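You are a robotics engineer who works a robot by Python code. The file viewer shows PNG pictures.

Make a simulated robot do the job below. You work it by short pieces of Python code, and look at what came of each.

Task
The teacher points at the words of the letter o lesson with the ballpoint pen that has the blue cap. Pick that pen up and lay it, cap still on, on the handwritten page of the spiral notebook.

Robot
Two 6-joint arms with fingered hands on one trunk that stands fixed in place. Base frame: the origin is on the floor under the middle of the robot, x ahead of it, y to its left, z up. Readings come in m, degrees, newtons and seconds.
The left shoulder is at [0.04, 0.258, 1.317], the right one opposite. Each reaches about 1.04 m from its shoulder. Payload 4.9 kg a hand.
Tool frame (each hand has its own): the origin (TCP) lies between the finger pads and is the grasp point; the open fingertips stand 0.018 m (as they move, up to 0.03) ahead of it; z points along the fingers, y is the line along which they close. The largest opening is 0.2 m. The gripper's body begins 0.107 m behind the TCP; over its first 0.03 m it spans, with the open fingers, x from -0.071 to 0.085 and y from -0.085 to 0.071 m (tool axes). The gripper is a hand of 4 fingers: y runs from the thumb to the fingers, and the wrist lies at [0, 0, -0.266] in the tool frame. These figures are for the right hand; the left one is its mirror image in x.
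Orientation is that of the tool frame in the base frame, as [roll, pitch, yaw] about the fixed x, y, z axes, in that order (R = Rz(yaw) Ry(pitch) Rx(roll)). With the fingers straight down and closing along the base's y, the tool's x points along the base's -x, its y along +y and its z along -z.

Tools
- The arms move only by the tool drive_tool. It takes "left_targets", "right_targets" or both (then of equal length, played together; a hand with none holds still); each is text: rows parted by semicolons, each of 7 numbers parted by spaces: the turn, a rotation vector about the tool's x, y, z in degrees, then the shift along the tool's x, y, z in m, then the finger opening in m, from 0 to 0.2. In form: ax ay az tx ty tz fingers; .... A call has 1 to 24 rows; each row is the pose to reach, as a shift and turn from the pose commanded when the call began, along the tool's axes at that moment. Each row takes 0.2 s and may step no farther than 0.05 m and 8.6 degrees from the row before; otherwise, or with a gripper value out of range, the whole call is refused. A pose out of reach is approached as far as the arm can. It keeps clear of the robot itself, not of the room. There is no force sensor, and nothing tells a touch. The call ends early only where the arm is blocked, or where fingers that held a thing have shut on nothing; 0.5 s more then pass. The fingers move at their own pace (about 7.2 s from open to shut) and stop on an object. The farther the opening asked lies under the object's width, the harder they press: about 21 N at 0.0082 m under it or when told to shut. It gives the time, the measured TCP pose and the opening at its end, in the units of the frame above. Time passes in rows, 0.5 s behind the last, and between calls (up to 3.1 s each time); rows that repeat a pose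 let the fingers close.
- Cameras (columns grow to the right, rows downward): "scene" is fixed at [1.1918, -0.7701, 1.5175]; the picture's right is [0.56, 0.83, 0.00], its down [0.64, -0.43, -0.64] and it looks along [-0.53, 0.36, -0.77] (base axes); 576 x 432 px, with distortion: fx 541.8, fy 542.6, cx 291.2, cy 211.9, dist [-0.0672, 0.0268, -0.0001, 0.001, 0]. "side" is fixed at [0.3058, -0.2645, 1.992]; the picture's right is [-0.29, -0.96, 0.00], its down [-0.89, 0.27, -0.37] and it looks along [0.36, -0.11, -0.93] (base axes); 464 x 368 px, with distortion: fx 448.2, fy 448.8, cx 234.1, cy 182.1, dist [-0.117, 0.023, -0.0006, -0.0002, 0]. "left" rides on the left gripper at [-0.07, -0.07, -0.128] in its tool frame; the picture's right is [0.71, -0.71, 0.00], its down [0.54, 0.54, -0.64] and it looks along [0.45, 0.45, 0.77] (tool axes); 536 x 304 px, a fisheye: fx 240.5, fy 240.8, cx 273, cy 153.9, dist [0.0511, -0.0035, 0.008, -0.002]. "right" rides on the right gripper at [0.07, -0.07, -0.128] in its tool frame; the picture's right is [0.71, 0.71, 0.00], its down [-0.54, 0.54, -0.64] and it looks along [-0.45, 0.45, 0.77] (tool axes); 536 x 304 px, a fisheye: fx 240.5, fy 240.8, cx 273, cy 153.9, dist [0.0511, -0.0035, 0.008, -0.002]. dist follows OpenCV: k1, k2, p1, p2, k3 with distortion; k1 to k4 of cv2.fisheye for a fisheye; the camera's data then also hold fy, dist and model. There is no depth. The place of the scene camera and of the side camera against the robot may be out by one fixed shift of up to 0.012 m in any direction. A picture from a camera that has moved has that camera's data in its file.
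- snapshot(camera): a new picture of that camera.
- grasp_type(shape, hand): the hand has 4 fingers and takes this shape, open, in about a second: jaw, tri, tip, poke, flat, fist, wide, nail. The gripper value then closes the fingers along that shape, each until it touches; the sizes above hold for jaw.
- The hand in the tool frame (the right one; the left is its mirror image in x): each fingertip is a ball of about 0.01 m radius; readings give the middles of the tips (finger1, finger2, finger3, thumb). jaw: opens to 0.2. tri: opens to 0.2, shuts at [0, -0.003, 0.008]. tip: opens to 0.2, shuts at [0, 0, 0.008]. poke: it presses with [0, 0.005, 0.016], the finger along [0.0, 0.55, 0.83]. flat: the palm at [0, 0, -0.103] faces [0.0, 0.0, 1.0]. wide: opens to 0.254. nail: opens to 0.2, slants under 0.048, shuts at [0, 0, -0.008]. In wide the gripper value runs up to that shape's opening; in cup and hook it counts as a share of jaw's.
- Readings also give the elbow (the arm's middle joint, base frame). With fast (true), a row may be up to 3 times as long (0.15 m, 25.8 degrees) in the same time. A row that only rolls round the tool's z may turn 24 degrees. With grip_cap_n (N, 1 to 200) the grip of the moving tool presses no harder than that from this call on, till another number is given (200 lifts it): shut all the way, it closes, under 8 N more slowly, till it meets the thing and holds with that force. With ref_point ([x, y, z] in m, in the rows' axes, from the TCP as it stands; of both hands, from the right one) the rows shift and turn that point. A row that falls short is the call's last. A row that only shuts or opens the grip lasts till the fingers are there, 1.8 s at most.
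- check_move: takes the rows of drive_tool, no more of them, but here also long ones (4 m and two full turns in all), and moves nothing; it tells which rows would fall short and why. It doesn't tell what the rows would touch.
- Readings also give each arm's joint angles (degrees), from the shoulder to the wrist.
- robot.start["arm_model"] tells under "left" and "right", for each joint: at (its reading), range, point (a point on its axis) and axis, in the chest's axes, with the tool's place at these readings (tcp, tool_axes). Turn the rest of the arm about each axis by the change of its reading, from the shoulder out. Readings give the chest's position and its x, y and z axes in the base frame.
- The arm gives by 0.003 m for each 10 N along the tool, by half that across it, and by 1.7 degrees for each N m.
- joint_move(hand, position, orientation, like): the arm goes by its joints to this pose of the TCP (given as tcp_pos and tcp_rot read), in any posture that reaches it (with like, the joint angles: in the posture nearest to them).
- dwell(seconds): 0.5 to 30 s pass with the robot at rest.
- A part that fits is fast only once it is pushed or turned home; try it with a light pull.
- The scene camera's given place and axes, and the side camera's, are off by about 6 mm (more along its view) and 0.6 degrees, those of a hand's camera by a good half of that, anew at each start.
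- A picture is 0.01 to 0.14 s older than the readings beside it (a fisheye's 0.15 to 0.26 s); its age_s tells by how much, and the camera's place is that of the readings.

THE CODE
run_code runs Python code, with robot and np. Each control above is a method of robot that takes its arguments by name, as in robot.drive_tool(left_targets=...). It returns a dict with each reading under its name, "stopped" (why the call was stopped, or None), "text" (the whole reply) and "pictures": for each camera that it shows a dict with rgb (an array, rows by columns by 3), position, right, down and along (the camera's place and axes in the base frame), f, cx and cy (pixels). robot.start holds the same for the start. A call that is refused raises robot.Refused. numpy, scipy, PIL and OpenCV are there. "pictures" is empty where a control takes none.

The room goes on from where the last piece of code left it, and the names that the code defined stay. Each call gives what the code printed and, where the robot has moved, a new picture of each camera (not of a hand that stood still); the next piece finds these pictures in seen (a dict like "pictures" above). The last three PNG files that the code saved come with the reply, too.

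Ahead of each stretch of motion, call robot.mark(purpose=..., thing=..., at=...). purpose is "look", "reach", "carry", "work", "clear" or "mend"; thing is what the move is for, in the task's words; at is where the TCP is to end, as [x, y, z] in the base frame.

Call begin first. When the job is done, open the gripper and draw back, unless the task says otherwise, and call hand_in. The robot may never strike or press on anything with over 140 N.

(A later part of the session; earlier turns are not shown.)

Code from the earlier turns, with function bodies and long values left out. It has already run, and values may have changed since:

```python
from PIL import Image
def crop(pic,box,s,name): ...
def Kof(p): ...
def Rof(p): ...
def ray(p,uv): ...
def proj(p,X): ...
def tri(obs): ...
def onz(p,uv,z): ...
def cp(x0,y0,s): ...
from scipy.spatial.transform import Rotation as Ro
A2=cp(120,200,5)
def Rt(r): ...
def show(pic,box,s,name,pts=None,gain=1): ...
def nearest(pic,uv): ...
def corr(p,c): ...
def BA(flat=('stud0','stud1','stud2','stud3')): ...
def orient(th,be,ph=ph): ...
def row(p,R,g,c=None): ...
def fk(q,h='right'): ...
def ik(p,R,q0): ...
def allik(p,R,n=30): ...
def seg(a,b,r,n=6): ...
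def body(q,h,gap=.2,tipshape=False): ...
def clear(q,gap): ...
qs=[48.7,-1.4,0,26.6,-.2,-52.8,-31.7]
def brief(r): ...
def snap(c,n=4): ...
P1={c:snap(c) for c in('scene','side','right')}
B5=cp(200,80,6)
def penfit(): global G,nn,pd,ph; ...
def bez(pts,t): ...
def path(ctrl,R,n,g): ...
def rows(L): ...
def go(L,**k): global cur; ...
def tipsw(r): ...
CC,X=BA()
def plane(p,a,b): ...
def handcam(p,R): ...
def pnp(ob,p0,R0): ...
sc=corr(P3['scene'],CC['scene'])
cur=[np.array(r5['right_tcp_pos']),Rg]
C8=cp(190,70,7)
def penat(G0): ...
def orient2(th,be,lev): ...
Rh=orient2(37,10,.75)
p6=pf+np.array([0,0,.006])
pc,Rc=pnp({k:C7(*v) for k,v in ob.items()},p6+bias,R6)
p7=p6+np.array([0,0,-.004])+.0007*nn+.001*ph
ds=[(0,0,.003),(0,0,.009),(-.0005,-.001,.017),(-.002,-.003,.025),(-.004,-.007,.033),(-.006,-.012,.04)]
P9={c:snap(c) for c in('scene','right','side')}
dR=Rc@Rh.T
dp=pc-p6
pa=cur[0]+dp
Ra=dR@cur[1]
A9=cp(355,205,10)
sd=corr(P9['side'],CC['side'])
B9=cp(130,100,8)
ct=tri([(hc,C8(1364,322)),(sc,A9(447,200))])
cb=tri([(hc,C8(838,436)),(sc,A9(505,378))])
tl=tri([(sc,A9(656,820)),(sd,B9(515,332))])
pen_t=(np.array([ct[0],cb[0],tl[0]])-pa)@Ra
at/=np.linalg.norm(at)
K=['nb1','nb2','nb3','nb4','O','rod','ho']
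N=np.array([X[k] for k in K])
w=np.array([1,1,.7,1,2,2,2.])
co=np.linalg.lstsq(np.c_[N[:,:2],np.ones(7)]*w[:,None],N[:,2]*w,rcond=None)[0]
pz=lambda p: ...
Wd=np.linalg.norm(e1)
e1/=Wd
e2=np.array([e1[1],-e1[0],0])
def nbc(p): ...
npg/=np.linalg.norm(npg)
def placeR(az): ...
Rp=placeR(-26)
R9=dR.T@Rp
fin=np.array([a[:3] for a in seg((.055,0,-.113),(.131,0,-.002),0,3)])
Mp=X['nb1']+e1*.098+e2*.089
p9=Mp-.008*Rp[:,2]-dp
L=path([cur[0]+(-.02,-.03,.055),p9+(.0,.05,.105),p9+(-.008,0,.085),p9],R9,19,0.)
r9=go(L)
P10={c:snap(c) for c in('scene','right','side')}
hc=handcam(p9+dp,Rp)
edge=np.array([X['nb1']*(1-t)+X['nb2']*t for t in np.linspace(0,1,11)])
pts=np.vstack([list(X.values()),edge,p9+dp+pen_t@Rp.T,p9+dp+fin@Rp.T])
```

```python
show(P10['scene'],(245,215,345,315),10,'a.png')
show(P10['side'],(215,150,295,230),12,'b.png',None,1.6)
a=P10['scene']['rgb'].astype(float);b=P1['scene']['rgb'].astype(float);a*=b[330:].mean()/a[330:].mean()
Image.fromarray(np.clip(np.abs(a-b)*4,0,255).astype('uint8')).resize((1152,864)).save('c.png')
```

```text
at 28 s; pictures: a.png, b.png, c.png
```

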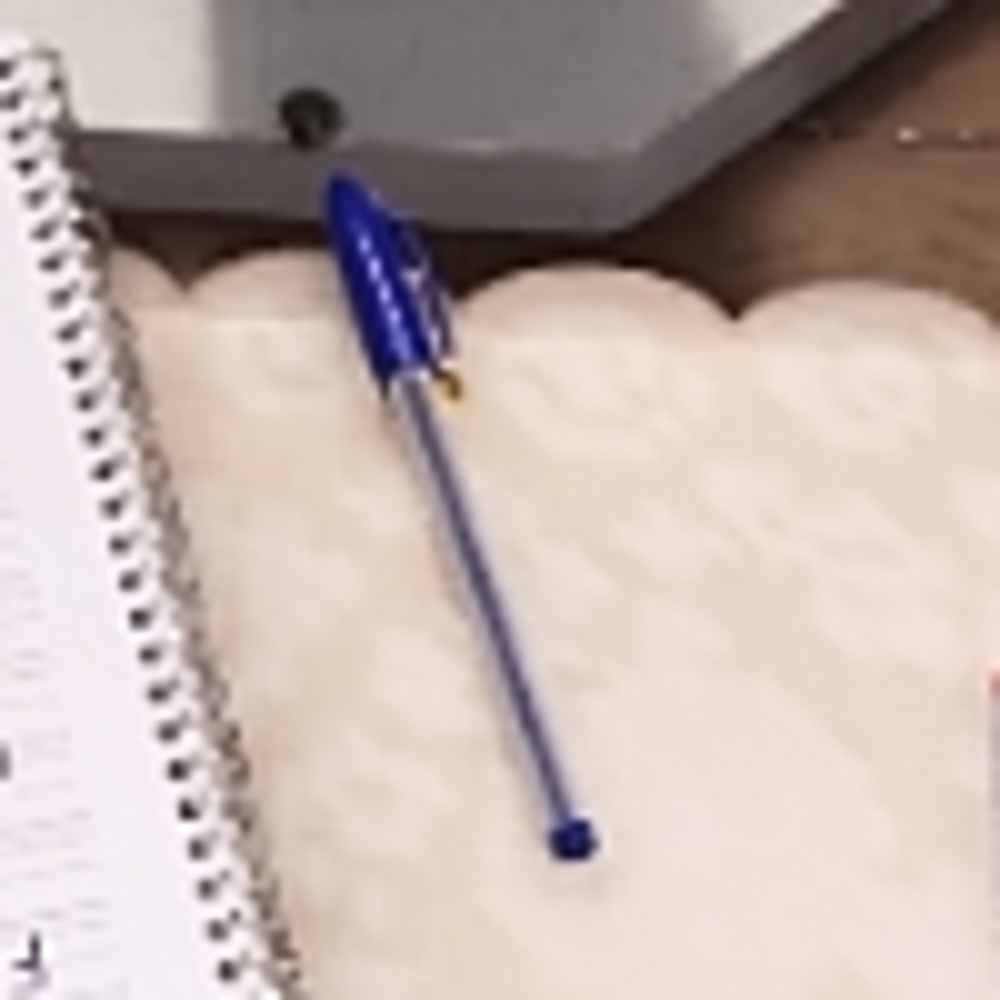

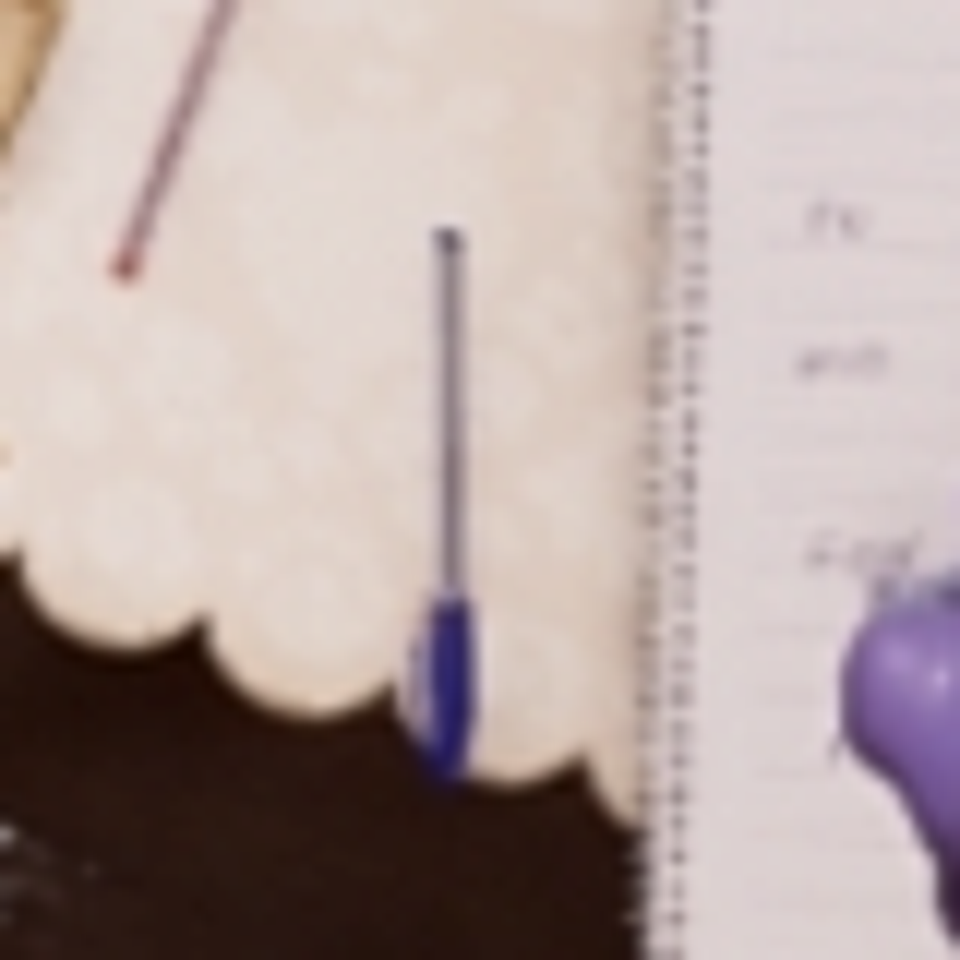

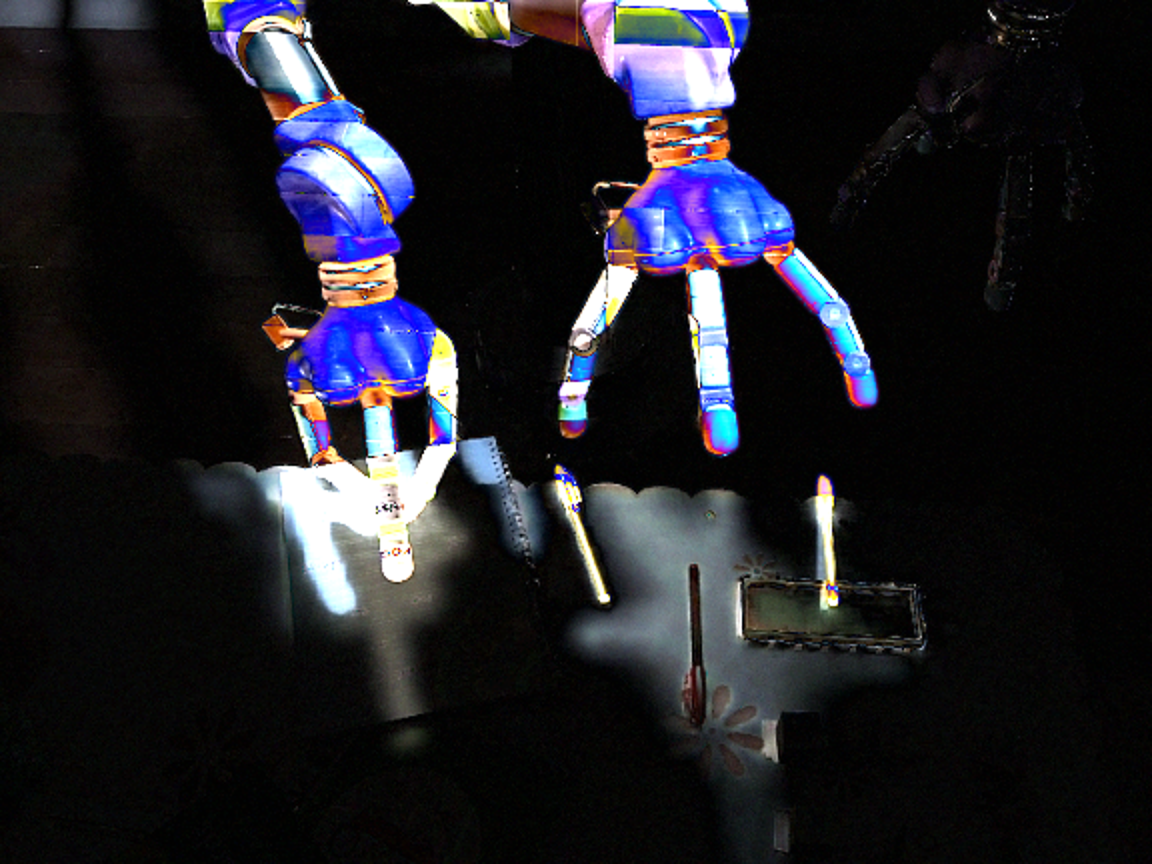

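```python
A10=cp(245,215,10);B10=cp(215,150,12);C10=cp(0,0,3);A11=cp(130,190,6)
ct=tri([(sc,A10(340,175)),(sd,B10(447,793))]);cb=tri([(sc,A10(405,378)),(sd,B10(453,597))]);tl=tri([(sc,A10(572,838)),(sd,B10(447,238))])
print(ct,cb,tl,np.linalg.norm(ct[0]-tl[0]))
sd1=corr(P1['side'],CC['side'])
X['top']=tri([(sc,A2(226,294)),(sd1,B5(745,806))])[0];X['hot']=tri([(sc,A2(372,270)),(sd1,B5(636,801))])[0];X['mop']=tri([(sc,A2(517,245)),(sd1,B5(534,795))])[0];X['dog']=tri([(sc,A2(206,415)),(sd1,B5(766,712))])[0];X['fox']=tri([(sc,A2(557,348)),(sd1,B5(520,699))])[0]
for k in('top','hot','mop','dog','fox'): print(k,X[k],nbc(X[k]).round(4))
ob={'top':(790,117),'hot':(948,275),'mop':(1075,410),'dog':(636,195),'fox':(952,460),'redtail':(1080,667),'stud1':(1193,687),'nb4':(441,340)}
pe,Re=pnp({k:C10(*v) for k,v in ob.items()},p9+dp,Rp);print(nbc(pe+.008*Re[:,2]),pe,r9['right_tcp_pos'],p9)
pd=tl[0]-cb[0];pd/=np.linalg.norm(pd);ph=np.array([pd[0],pd[1],0]);ph/=np.linalg.norm(ph);nn=np.array([-ph[1],ph[0],0]);print(np.degrees(np.arctan2(ph[1],ph[0])))
for s in(.012,.018,.024):
  for th in(4,5,6,7,8,10):
    R=orient(th,0,ph);p=cb[0]+s*pd;p[2]=.7215
    q,e=ik(p-dp,R,qs);c=robot.check_move(right_targets=row(p-dp+(0,0,.05),R,.02)+';'+row(p-dp,R,.02))
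    print(s,th,q.round(0),round(e,1),c['text'].split('\n')[0])
```

```text
(array([ 0.6679, -0.4422,  0.7235]), [0.0005, 0.0005]) (array([ 0.715 , -0.4588,  0.7265]), [0.0007, 0.0007]) (array([ 0.8088, -0.4873,  0.7239]), [0.0007, 0.0007]) 0.1479424888258947
top [ 0.6093 -0.646   0.7305] [0.0394 0.0617 0.0003]
hot [ 0.6277 -0.5966  0.7282] [ 0.0921  0.0621 -0.0007]
mop [ 0.6459 -0.5485  0.7275] [ 0.1435  0.0627 -0.0001]
dog [ 0.6519 -0.6738  0.7308] [ 0.0278  0.1112 -0.0017]
fox [ 0.6944 -0.5587  0.7295] [0.1505 0.1118 0.0001]
d [ 0.0016 -0.0025  0.0017] [-0.26  0.22  0.19] 34.43953112229663
[0.09613625 0.09134907 0.03356342] [ 0.65297138 -0.60115885  0.77045505] [0.6532, -0.6002, 0.7697] [ 0.6524225  -0.60054387  0.76907235]
-16.900772280537968
0.012 4 [ 55.  15.   0.  16.  32. -81. -65.] 0.0 every row is in reach
0.012 5 [ 51.  15.   0.  23.  34. -84. -63.] 0.0 every row is in reach
0.012 6 [ 49.  15.   0.  27.  35. -85. -62.] 0.0 every row is in reach
0.012 7 [ 47.  16.   0.  31.  35. -85. -62.] 0.0 every row is in reach
0.012 8 [ 45.  16.   0.  34.  35. -86. -61.] 0.0 every row is in reach
0.012 10 [ 42.  16.   0.  39.  36. -85. -60.] 0.0 every row is in reach
0.018 4 [ 59.  15.   0.  10.  30. -77. -67.] 3.3 right hand would fall short: row 2 (row 2: the arm is stretched; short by 0.013 m and 0.0 degrees; no clear posture reaches the last pose from here; it does with the tool turned by [-9.0, -29.0, 0.0] degrees about the base axes)
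0.018 5 [ 59.  15.   0.  10.  30. -76. -68.] 0.1 every row is in reach
0.018 6 [ 52.  15.   0.  21.  33. -81. -64.] 0.0 every row is in reach
0.018 7 [ 50.  15.   0.  26.  34. -83. -63.] 0.0 every row is in reach
0.018 8 [ 47.  15.   0.  30.  34. -83. -63.] 0.0 every row is in reach
0.018 10 [ 44.  16.   0.  35.  35. -84. -62.] 0.0 every row is in reach
0.024 4 [ 59.  15.   0.  10.  30. -76. -67.] 7.6 right hand would fall short: row 2 (row 2: the arm is stretched; short by 0.027 m and 0.0 degrees; no clear posture reaches the last pose from here; it does with the tool turned by [-9.0, -29.0, 0.0] degrees about the base axes)
0.024 5 [ 59.  15.   0.  10.  29. -76. -68.] 4.5 right hand would fall short: row 2 (row 2: the arm is stretched; short by 0.014 m and 0.0 degrees; no clear posture reaches the last pose from here; it does with the tool turned by [-9.0, -29.0, 0.0] degrees about the base axes)
0.024 6 [ 59.  15.   0.  10.  29. -75. -68.] 1.3 right hand would fall short: row 2 (row 2: the arm is stretched; short by 0.007 m and 0.0 degrees; no clear posture reaches the last pose from here; it does with the tool turned by [-9.0, -29.0, 0.0] degrees about the base axes)
0.024 7 [ 54.  15.   0.  19.  31. -79. -66.] 0.0 every row is in reach
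0.024 8 [ 51.  15.   0.  24.  33. -80. -64.] 0.0 every row is in reach
0.024 10 [ 46.  16.   0.  31.  34. -82. -63.] 0.0 every row is in reach
at 28 s; pictures: scene, side
```

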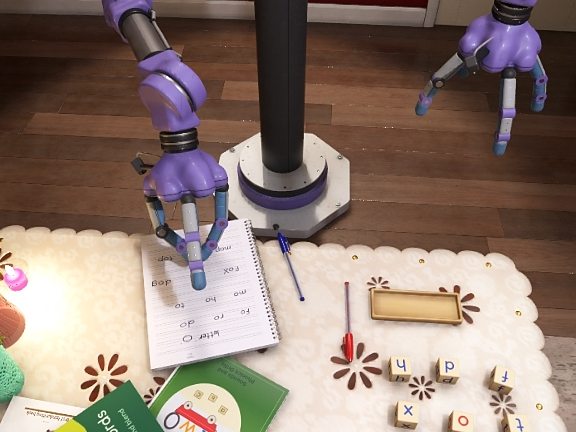

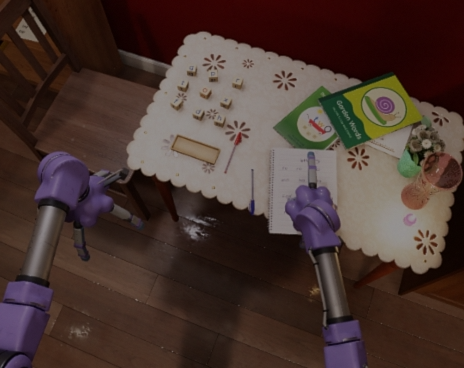

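```python
CB=cb[0].copy();G5=CB+.018*pd
robot.mark(purpose='mend',thing='ballpoint pen with the blue cap',at=[round(float(v),3) for v in G5])
r=robot.grasp_type(shape='nail',hand='right');brief(r)
```

```text
stopped None
time_s 28.6
right_tcp_pos [0.6533, -0.6003, 0.7701]
right_tcp_rot [-178.2, 30.2, 159.0]
right_finger_gap 0.1864
right_fingertips [[0.1462, 0.0, -0.0129], [0.0, 0.1065, 0.0088], [-0.1471, -0.0001, -0.0135], [-0.0003, -0.103, 0.0115]]
right_joint angles [12.9, 34.5, 0.0, 74.9, 44.4, -72.2, -54.8]
at 29 s; pictures: scene, right, side
```

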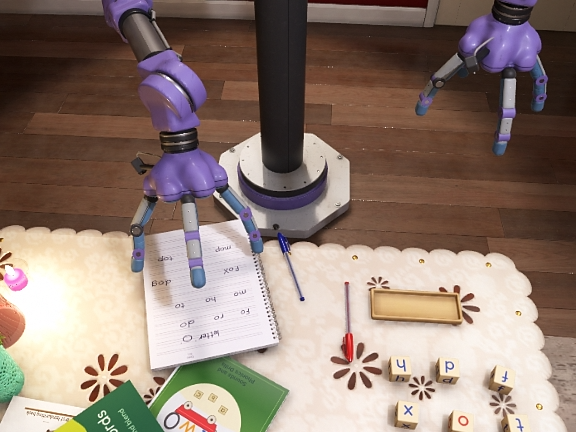

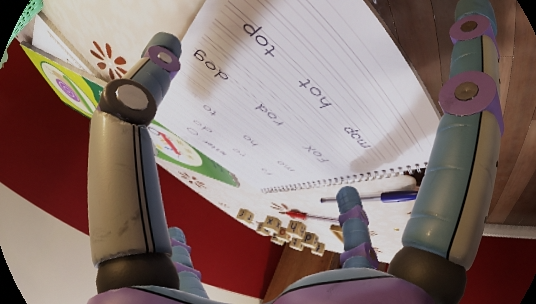

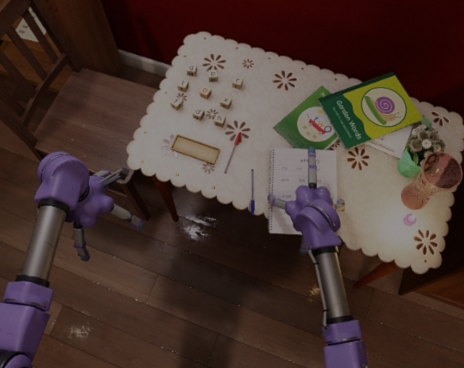

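```python
dp=np.array([.0003,.0005,.0008]);dR=Ro.from_matrix([Rt(r9['right_tcp_rot'])@R9.T,Rt(r['right_tcp_rot'])@R9.T]).mean().as_matrix();print(Ro.from_matrix(dR).as_rotvec(degrees=True))
Rn=dR.T@orient(6.3,0,ph)
p10=np.array([G5[0],G5[1],.760])-dp
L=path([cur[0]+(-.005,.005,.06),p10+(-.03,-.04,.07),p10+(0,0,.025),p10],Rn,24,.02)
for i,(a,b,_) in enumerate(L):
    y=max(.02,.11-i*.0028);print(a.round(3),nbc(a+b@[.146,0,-.013]).round(3),nbc(a+b@[0,-y,.008]).round(3),nbc(a+b@[0,y,.008]).round(3))
c=robot.check_move(right_targets=rows(L));print(c['text'])
ok=all((lambda v:v[1]<-.022 or v[2]>.025 or v[0]>.23)(nbc(a+b@[.146,0,-.013])) for a,b,_ in L)
if ok and 'every row is in reach' in c['text']:
    robot.mark(purpose='mend',thing='ballpoint pen with the blue cap',at=[round(float(v),3) for v in p10])
    r10=go(L)
    P11={c:snap(c) for c in('scene','right')}
    hc=handcam(p10+dp,dR@Rn);hc['rgb']=P11['right']['rgb']
    pts=np.vstack([list(X.values()),tipsw(r10),G5,CB,tl[0],ct[0]])
    show(hc,(130,0,430,220),5,'a.png',pts,1.1)
    show(corr(P11['scene'],CC['scene']),(235,195,355,315),9,'b.png',pts)
```

```text
[0.12221291 0.21300646 0.14860047]
[ 0.652 -0.6    0.774] [ 0.1   -0.047 -0.011] [-0.013  0.087  0.038] [0.207 0.094 0.037]
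[ 0.652 -0.598  0.78 ] [ 0.101 -0.048 -0.004] [-0.008  0.086  0.044] [0.206 0.093 0.043]
[ 0.653 -0.596  0.787] [ 0.104 -0.049  0.005] [-0.003  0.087  0.05 ] [0.206 0.092 0.05 ]
[ 0.655 -0.592  0.793] [ 0.108 -0.05   0.013] [0.004 0.087 0.056] [0.207 0.092 0.056]
[ 0.657 -0.586  0.799] [ 0.113 -0.05   0.021] [0.013 0.088 0.062] [0.21  0.092 0.062]
[ 0.66  -0.58   0.804] [ 0.12  -0.05   0.029] [0.023 0.089 0.067] [0.215 0.092 0.067]
[ 0.665 -0.572  0.808] [ 0.129 -0.05   0.036] [0.035 0.09  0.071] [0.221 0.093 0.071]
[ 0.67  -0.562  0.811] [ 0.139 -0.049  0.042] [0.048 0.092 0.074] [0.229 0.094 0.074]
[ 0.675 -0.552  0.812] [ 0.149 -0.048  0.046] [0.062 0.094 0.076] [0.237 0.095 0.076]
[ 0.682 -0.542  0.813] [ 0.161 -0.047  0.05 ] [0.077 0.097 0.076] [0.246 0.097 0.077]
[ 0.688 -0.531  0.812] [ 0.173 -0.045  0.052] [0.092 0.1   0.076] [0.256 0.099 0.076]
[ 0.695 -0.521  0.81 ] [ 0.184 -0.044  0.054] [0.107 0.102 0.074] [0.265 0.101 0.075]
[ 0.701 -0.511  0.807] [ 0.195 -0.042  0.054] [0.121 0.105 0.07 ] [0.274 0.103 0.072]
[ 0.707 -0.501  0.803] [ 0.206 -0.04   0.053] [0.135 0.108 0.067] [0.282 0.105 0.068]
[ 0.712 -0.493  0.798] [ 0.215 -0.038  0.052] [0.148 0.11  0.062] [0.289 0.107 0.064]
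[ 0.717 -0.486  0.793] [ 0.223 -0.037  0.05 ] [0.159 0.112 0.057] [0.295 0.108 0.059]
[ 0.721 -0.479  0.788] [ 0.229 -0.035  0.047] [0.169 0.114 0.051] [0.299 0.11  0.053]
[ 0.725 -0.475  0.782] [ 0.235 -0.034  0.045] [0.178 0.115 0.046] [0.302 0.111 0.048]
[ 0.727 -0.471  0.777] [ 0.239 -0.033  0.043] [0.185 0.116 0.041] [0.304 0.112 0.043]
[ 0.729 -0.468  0.773] [ 0.241 -0.032  0.04 ] [0.191 0.117 0.036] [0.304 0.113 0.039]
[ 0.731 -0.466  0.768] [ 0.243 -0.032  0.038] [0.196 0.118 0.032] [0.304 0.113 0.034]
[ 0.731 -0.465  0.765] [ 0.244 -0.032  0.037] [0.2   0.118 0.028] [0.302 0.113 0.031]
[ 0.732 -0.465  0.762] [ 0.244 -0.032  0.035] [0.203 0.118 0.025] [0.3   0.113 0.028]
[ 0.732 -0.465  0.759] [ 0.244 -0.032  0.034] [0.206 0.118 0.023] [0.297 0.113 0.025]
every row is in reach
right fingertips at the last pose, as now bent (base frame): [[0.592, -0.422, 0.757], [0.765, -0.36, 0.752], [0.87, -0.506, 0.789], [0.701, -0.569, 0.752]]
stopped None
time_s 34.1
right_tcp_pos [0.7318, -0.4647, 0.7611]
right_tcp_rot [179.8, 6.3, 163.0]
right_finger_gap 0.0198
right_fingertips [[0.1429, -0.0003, -0.0104], [-0.0006, 0.0189, -0.0079], [-0.1461, 0.0002, -0.0132], [-0.0001, -0.0194, -0.008]]
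right_joint angles [46.6, 16.3, 0.0, 36.6, 39.0, -93.4, -58.2]
at 34 s; pictures: scene, right, side, a.png, b.png
```

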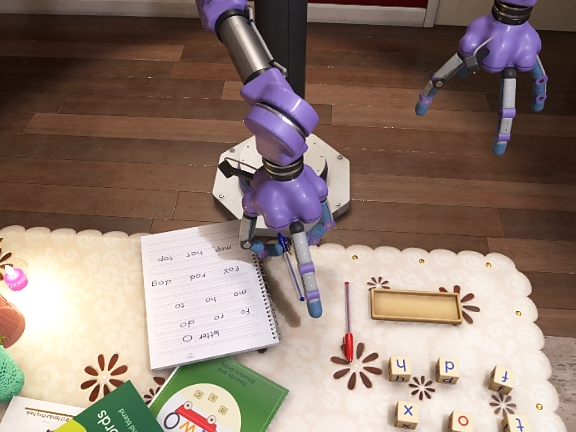

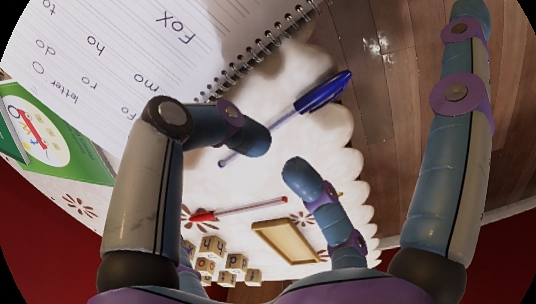

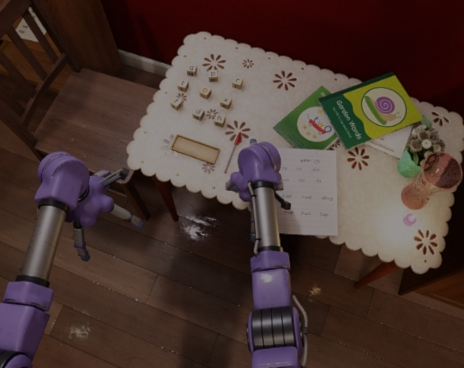

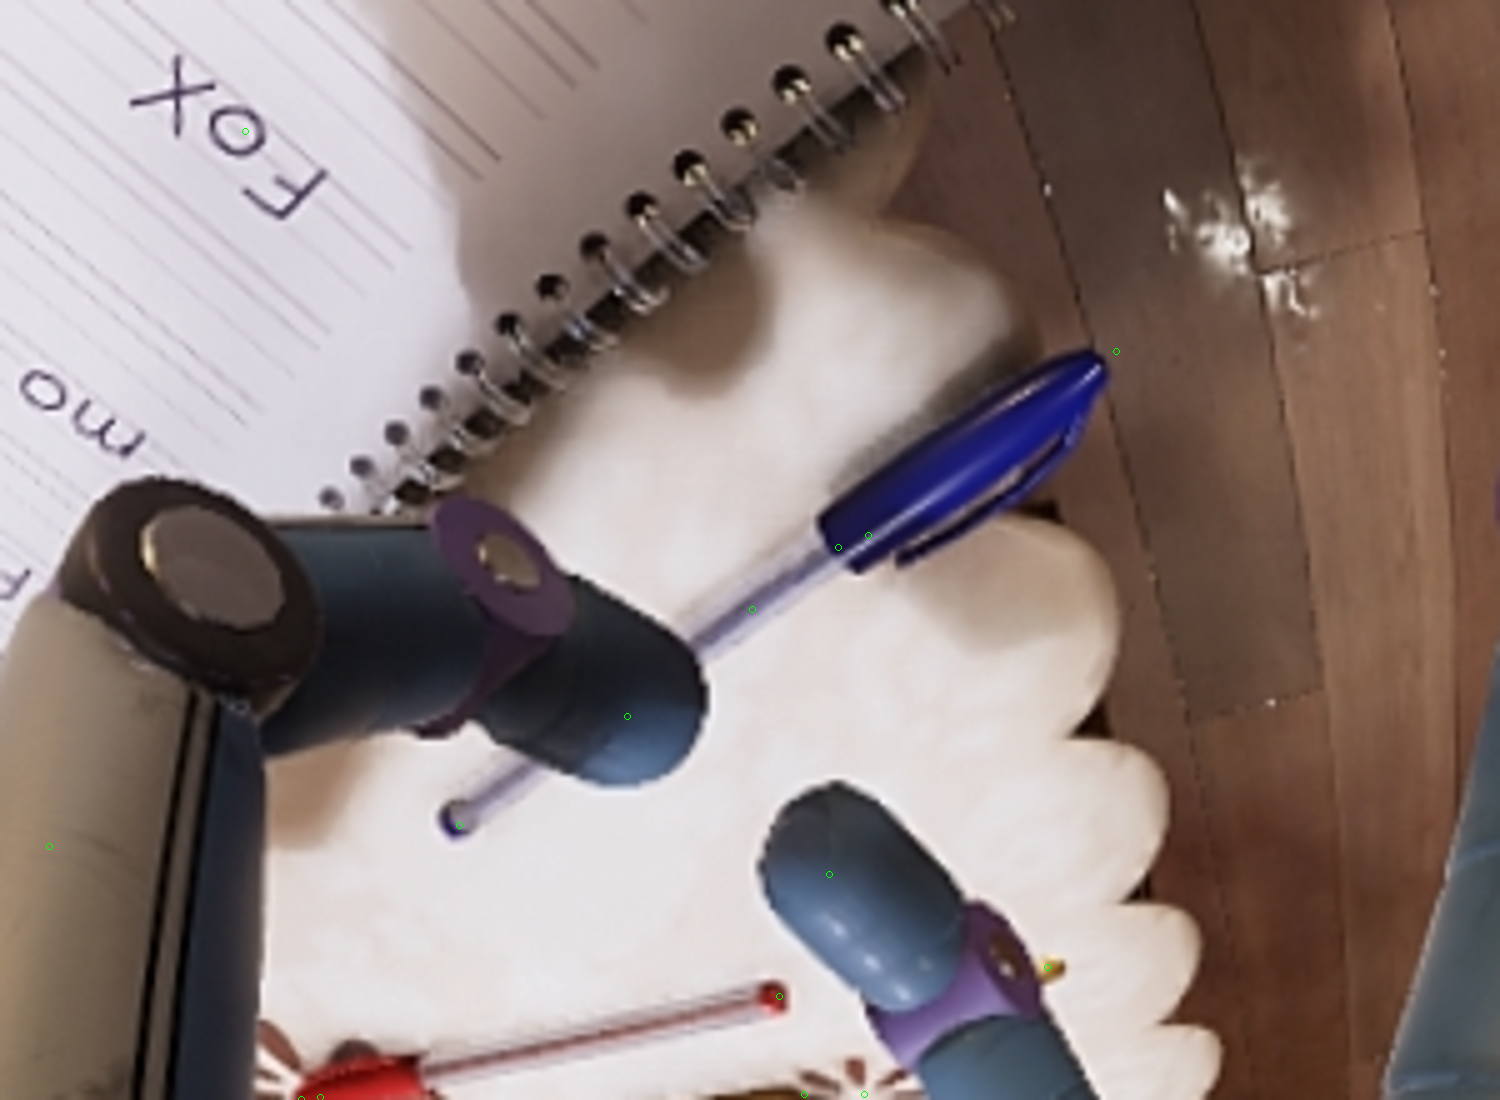

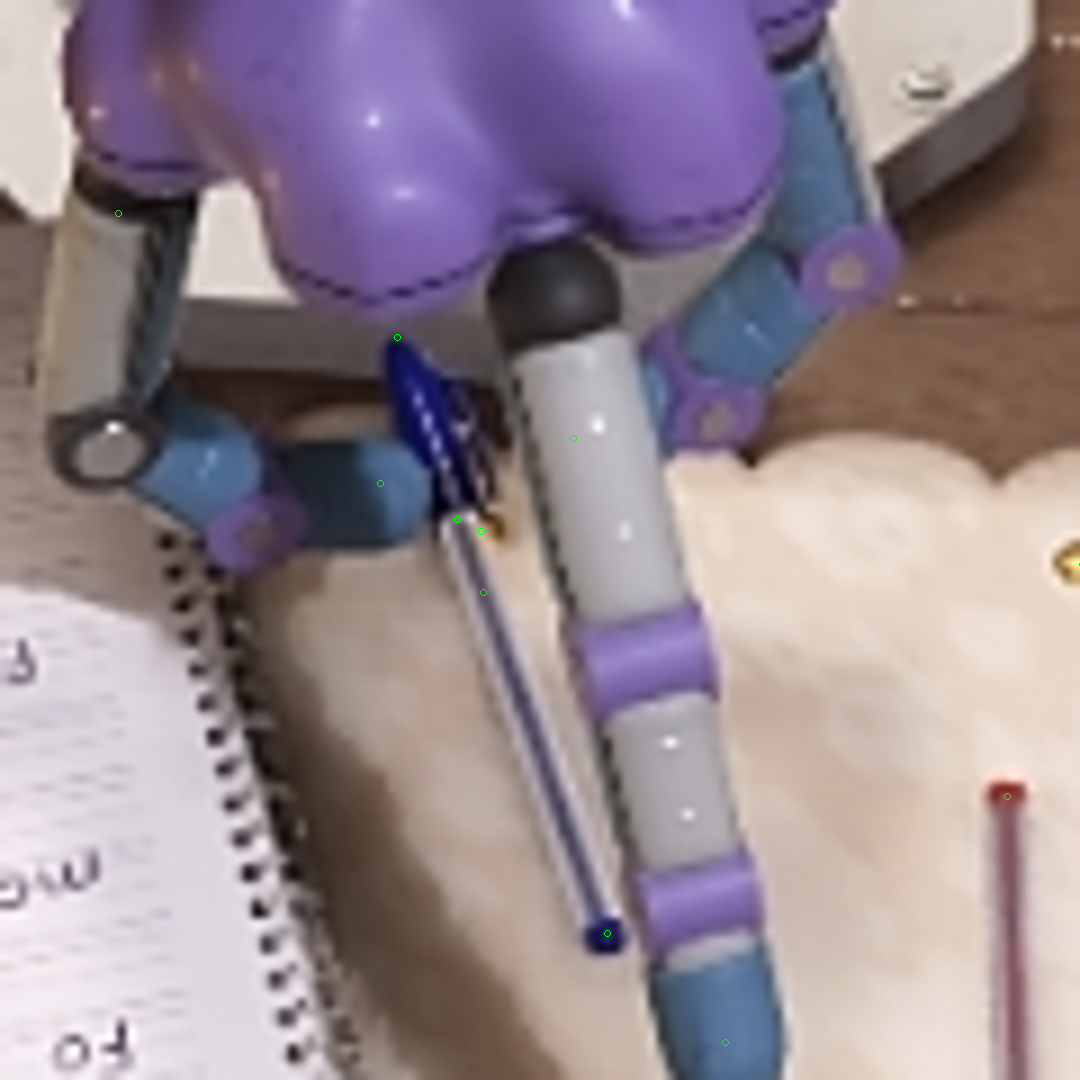

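```python
C11=cp(130,0,5);A12=cp(235,195,9)
ob={'fox':(236,135),'redtail':(773,997),'stud1':(1050,969),'flower2':(858,1097)}
pe,Re=pnp({k:C11(*v) for k,v in ob.items()},p10+dp,dR@Rn);hc=handcam(pe,Re)
def onx(cam,uv,x):
    o,d=ray(cam,uv);o=Re.T@(o-pe);d=Re.T@d;return (o+d*(x-o[0])/d[0]).round(4)
print('DIP',onx(hc,C11(508,563),.011),onx(sc,A12(257,535),-.011))
print('PIP',onx(hc,C11(213,567),.0125),onx(sc,A12(105,451),-.0125))
print('tip',onx(hc,C11(622,702),0),onx(sc,A12(376,491),0))
print('f2 DIP',onx(hc,C11(1005,955),.011),onx(sc,A12(717,418),-.011),'PIP',onx(sc,A12(847,270),-.0125),'tip',onx(hc,C11(838,868),0))
pl=[plane(sc,A10(408,388),A10(572,838)),plane(hc,C11(830,552),C11(457,818))]
G6=penat(G5);print('pen',G6,Re.T@(G6-pe),nbc(G6),penat(G5+.07*ph))
pen_pl=pl
# row of punched holes, and the outer tangent of the wire
pl=[plane(sc,A10(43,228),A10(228,968)),plane(hc,C11(843,38),C11(331,497))]
H=penat(G5);print('holes',H,(H-G6)@nn,nbc(H))
for cam,a,b in[(sc,A10(135,322),A10(297,965)),(hc,C11(752,228),C11(460,478)),(sd,B10(646,440),B10(636,740))]:
    o,n=plane(cam,a,b)
    print([round(float((o@n-np.array([G6[0],G6[1],z])@n)/(nn@n)),4) for z in(.72,.725,.73,.735)])
```

```text
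d [-0.0003  0.0008 -0.0009] [ 0.05 -0.08 -0.02] 4.61661676408052
DIP [ 0.011  -0.0468 -0.0168] [-0.011  -0.0476 -0.0159]
PIP [ 0.0125 -0.0725 -0.0491] [-0.0125 -0.0742 -0.0498]
tip [ 0.     -0.0212 -0.007 ] [ 0.     -0.0218 -0.0075]
f2 DIP [ 0.011   0.0418 -0.017 ] [-0.011   0.043  -0.0168] PIP [-0.0125  0.0681 -0.0501] tip [ 0.      0.0195 -0.0073]
pen [ 0.73191848 -0.46501194  0.72757207] [ 0.00292934 -0.00176235  0.03138369] [0.25140405 0.11496582 0.00050107] [ 0.79912009 -0.48462169  0.72231906]
holes [ 0.7149649  -0.52081006  0.7363366 ] -0.05831683791488823 [0.19317289 0.11812569 0.00768641]
[-0.0449, -0.0454, -0.0459, -0.0465]
[-0.0437, -0.0448, -0.046, -0.0471]
[-0.0465, -0.0462, -0.0459, -0.0456]
at 34 s; pictures: none, as the robot has not moved
```

```python
def at_(n,z,a=0.): return np.array([p10[0],p10[1],z])+n*nn+a*ph
L=[(at_(n,z),Rn,.02) for n,z in[(.002,.752),(.004,.742),(.005,.733),(.0055,.728),(.008,.7255),(.012,.7245),(.016,.724)]]
c=robot.check_move(right_targets=rows(L+[(at_(.016,.720),Rn,.02)]));print(c['text'])
if 'every row is in reach' in c['text']:
    robot.mark(purpose='mend',thing='ballpoint pen with the blue cap',at=[round(float(v),3) for v in at_(.015,.7213)])
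    r11=go(L)
    P12={c:snap(c) for c in('scene','right')}
    hc=handcam(cur[0]+dp,dR@Rn);hc['rgb']=P12['right']['rgb']
    pts=np.vstack([list(X.values()),tipsw(r11),G5,CB,tl[0],ct[0]])
    show(hc,(130,20,430,240),5,'a.png',pts,1.2)
    show(corr(P12['scene'],CC['scene']),(235,205,345,315),10,'b.png',pts)
```

```text
every row is in reach
right fingertips at the last pose, as now bent (base frame): [[0.599, -0.408, 0.715], [0.741, -0.431, 0.729], [0.874, -0.491, 0.75], [0.73, -0.468, 0.729]]
stopped None
time_s 35.8
right_tcp_pos [0.7373, -0.4501, 0.7257]
right_tcp_rot [179.8, 6.5, 163.2]
right_finger_gap 0.0198
right_fingertips [[0.1429, -0.0003, -0.0104], [-0.0006, 0.0189, -0.0079], [-0.1461, 0.0002, -0.0132], [-0.0001, -0.0194, -0.008]]
right_joint angles [50.5, 14.2, 0.0, 25.1, 33.0, -83.4, -62.3]
at 36 s; pictures: scene, right, side, a.png, b.png
```

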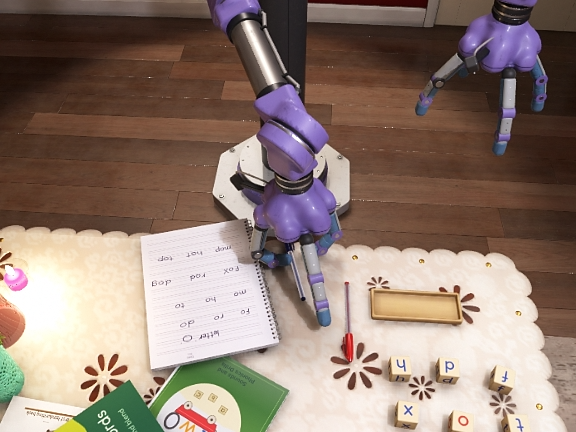

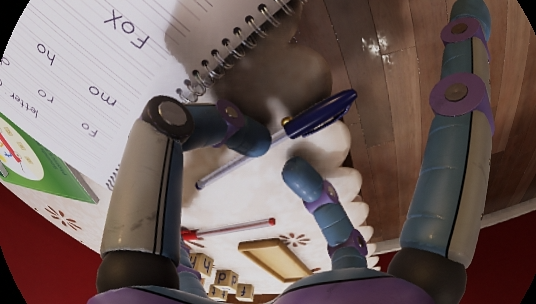

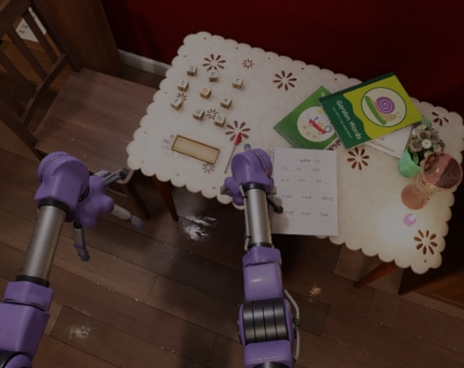

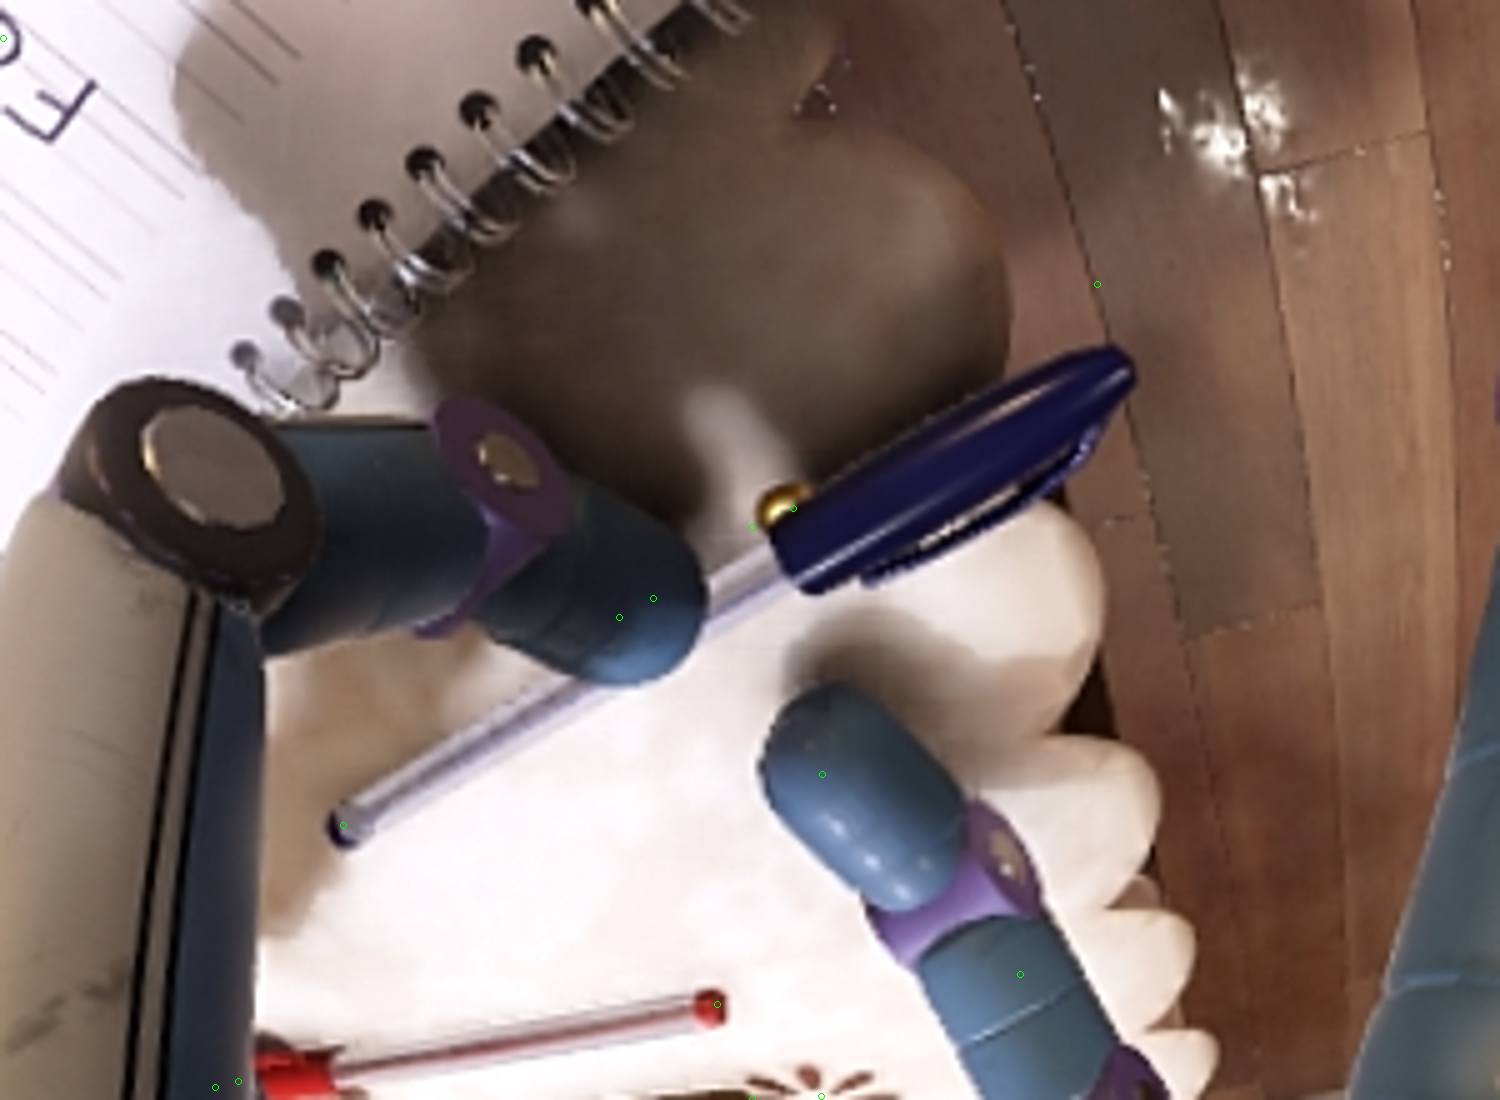

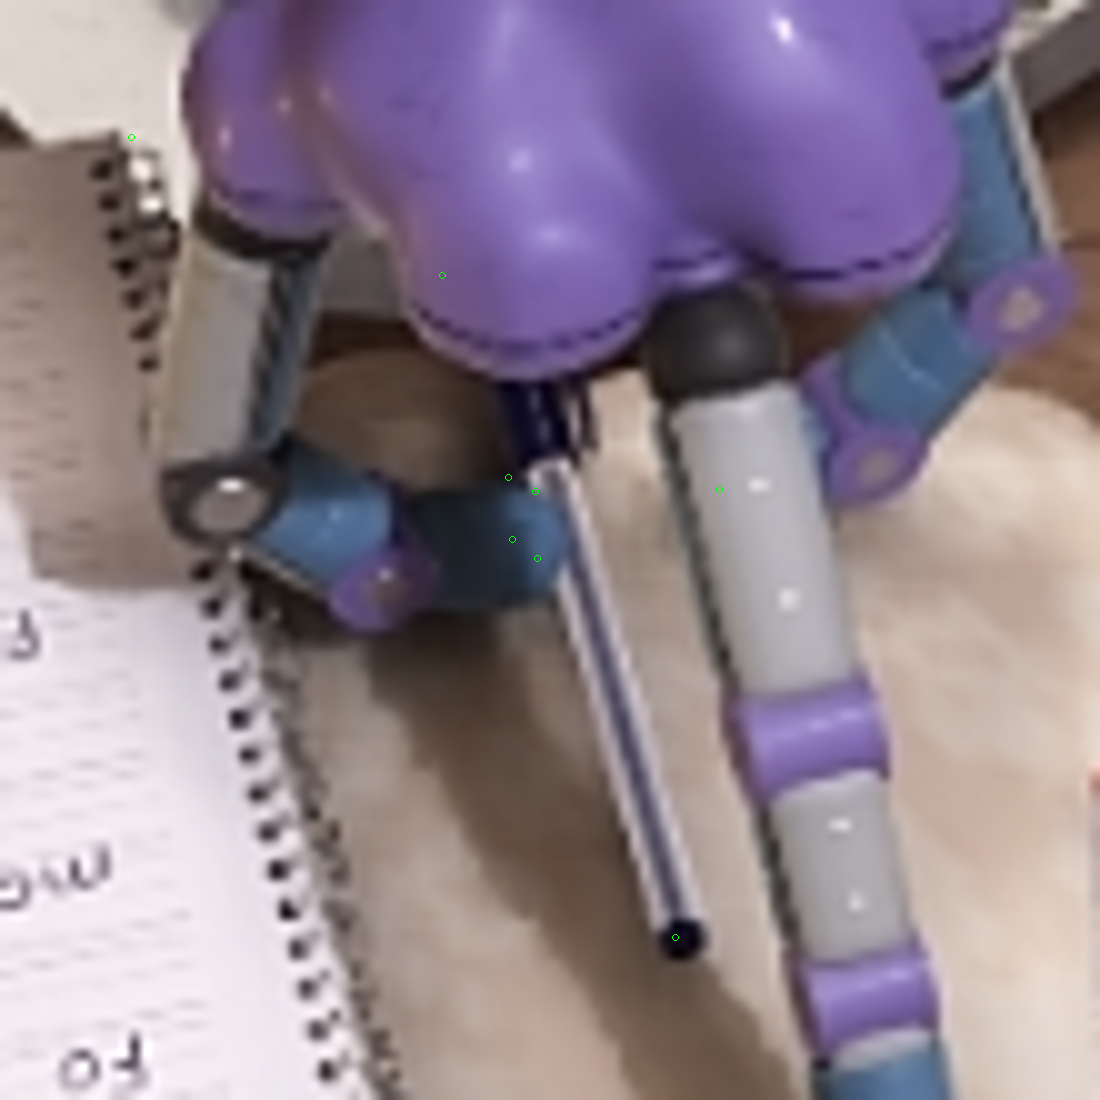

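```python
C12=cp(130,20,5);A13=cp(235,205,10)
pe,Re=pnp({'redtail':C12(711,1007),'stud0':C12(786,508),'flower2':C12(820,1100),'fox':C12(-8,37)},cur[0]+dp,dR@Rn);hc=handcam(pe,Re)
pl=[plane(sc,A13(552,470),A13(681,940)),plane(hc,C12(775,570),C12(345,827))]
print(pe,r11['right_tcp_pos'],penat(G5))
for o,n in pl:
    print([round(float((o@n-np.array([G5[0],G5[1],z])@n)/(nn@n)),4) for z in(.722,.724,.726)])
a=onz(sc,A13(552,470),.7245);b=onz(sc,A13(681,940),.7225);az=np.degrees(np.arctan2(*(b-a)[1::-1]))
a2=onz(hc,C12(775,570),.7245);b2=onz(hc,C12(345,827),.7225);az2=np.degrees(np.arctan2(*(b2-a2)[1::-1]));print(a,b,az,a2,b2,az2)
Rn2=Ro.from_euler('z',5,degrees=True).as_matrix()@Rn
L=[(at_(.0135,.7232,.001),Ro.from_euler('z',2.5,degrees=True).as_matrix()@Rn,.02),(at_(.012,.7218,.002),Rn2,.02),(at_(.012,.7207,.002),Rn2,.02)]
c=robot.check_move(right_targets=rows(L));print(c['text'])
if 'every row is in reach' in c['text']:
    r12=go(L)
    P13={c:snap(c) for c in('scene','right')}
    hc=handcam(cur[0]+dp,dR@Rn2);hc['rgb']=P13['right']['rgb']
    pts=np.vstack([list(X.values()),tipsw(r12)])
    show(hc,(130,20,430,240),5,'a.png',pts,1.2)
    show(corr(P13['scene'],CC['scene']),(235,205,345,315),10,'b.png',pts)
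```

```text
d [ 0.0001  0.0011 -0.0008] [-0.08  0.08 -0.05] 0.7867032523019097
[ 0.73696137 -0.44765308  0.72396629] [0.7373, -0.4501, 0.7257] [ 0.73420575 -0.45748402  0.72510849]
[0.0073, 0.007, 0.0067]
[0.0088, 0.0075, 0.0063]
[ 0.71674986 -0.45054979  0.7245    ] [ 0.8089954 -0.4862983  0.7225   ] -21.183169055790323 [ 0.72040567 -0.45157683  0.7245    ] [ 0.809807   -0.48586183  0.7225    ] -20.98158931771459
every row is in reach
right fingertips at the last pose, as now bent (base frame): [[0.597, -0.425, 0.715], [0.74, -0.435, 0.729], [0.878, -0.483, 0.75], [0.732, -0.473, 0.729]]
stopped None
time_s 37.0
right_tcp_pos [0.738, -0.4542, 0.7221]
right_tcp_rot [179.8, 6.3, 168.1]
right_finger_gap 0.0198
right_fingertips [[0.1429, -0.0003, -0.0104], [-0.0006, 0.0189, -0.0079], [-0.1461, 0.0002, -0.0132], [-0.0001, -0.0193, -0.0082]]
right_joint angles [52.4, 14.6, 0.0, 21.2, 32.7, -80.9, -69.3]
at 37 s; pictures: scene, right, side, a.png, b.png
```

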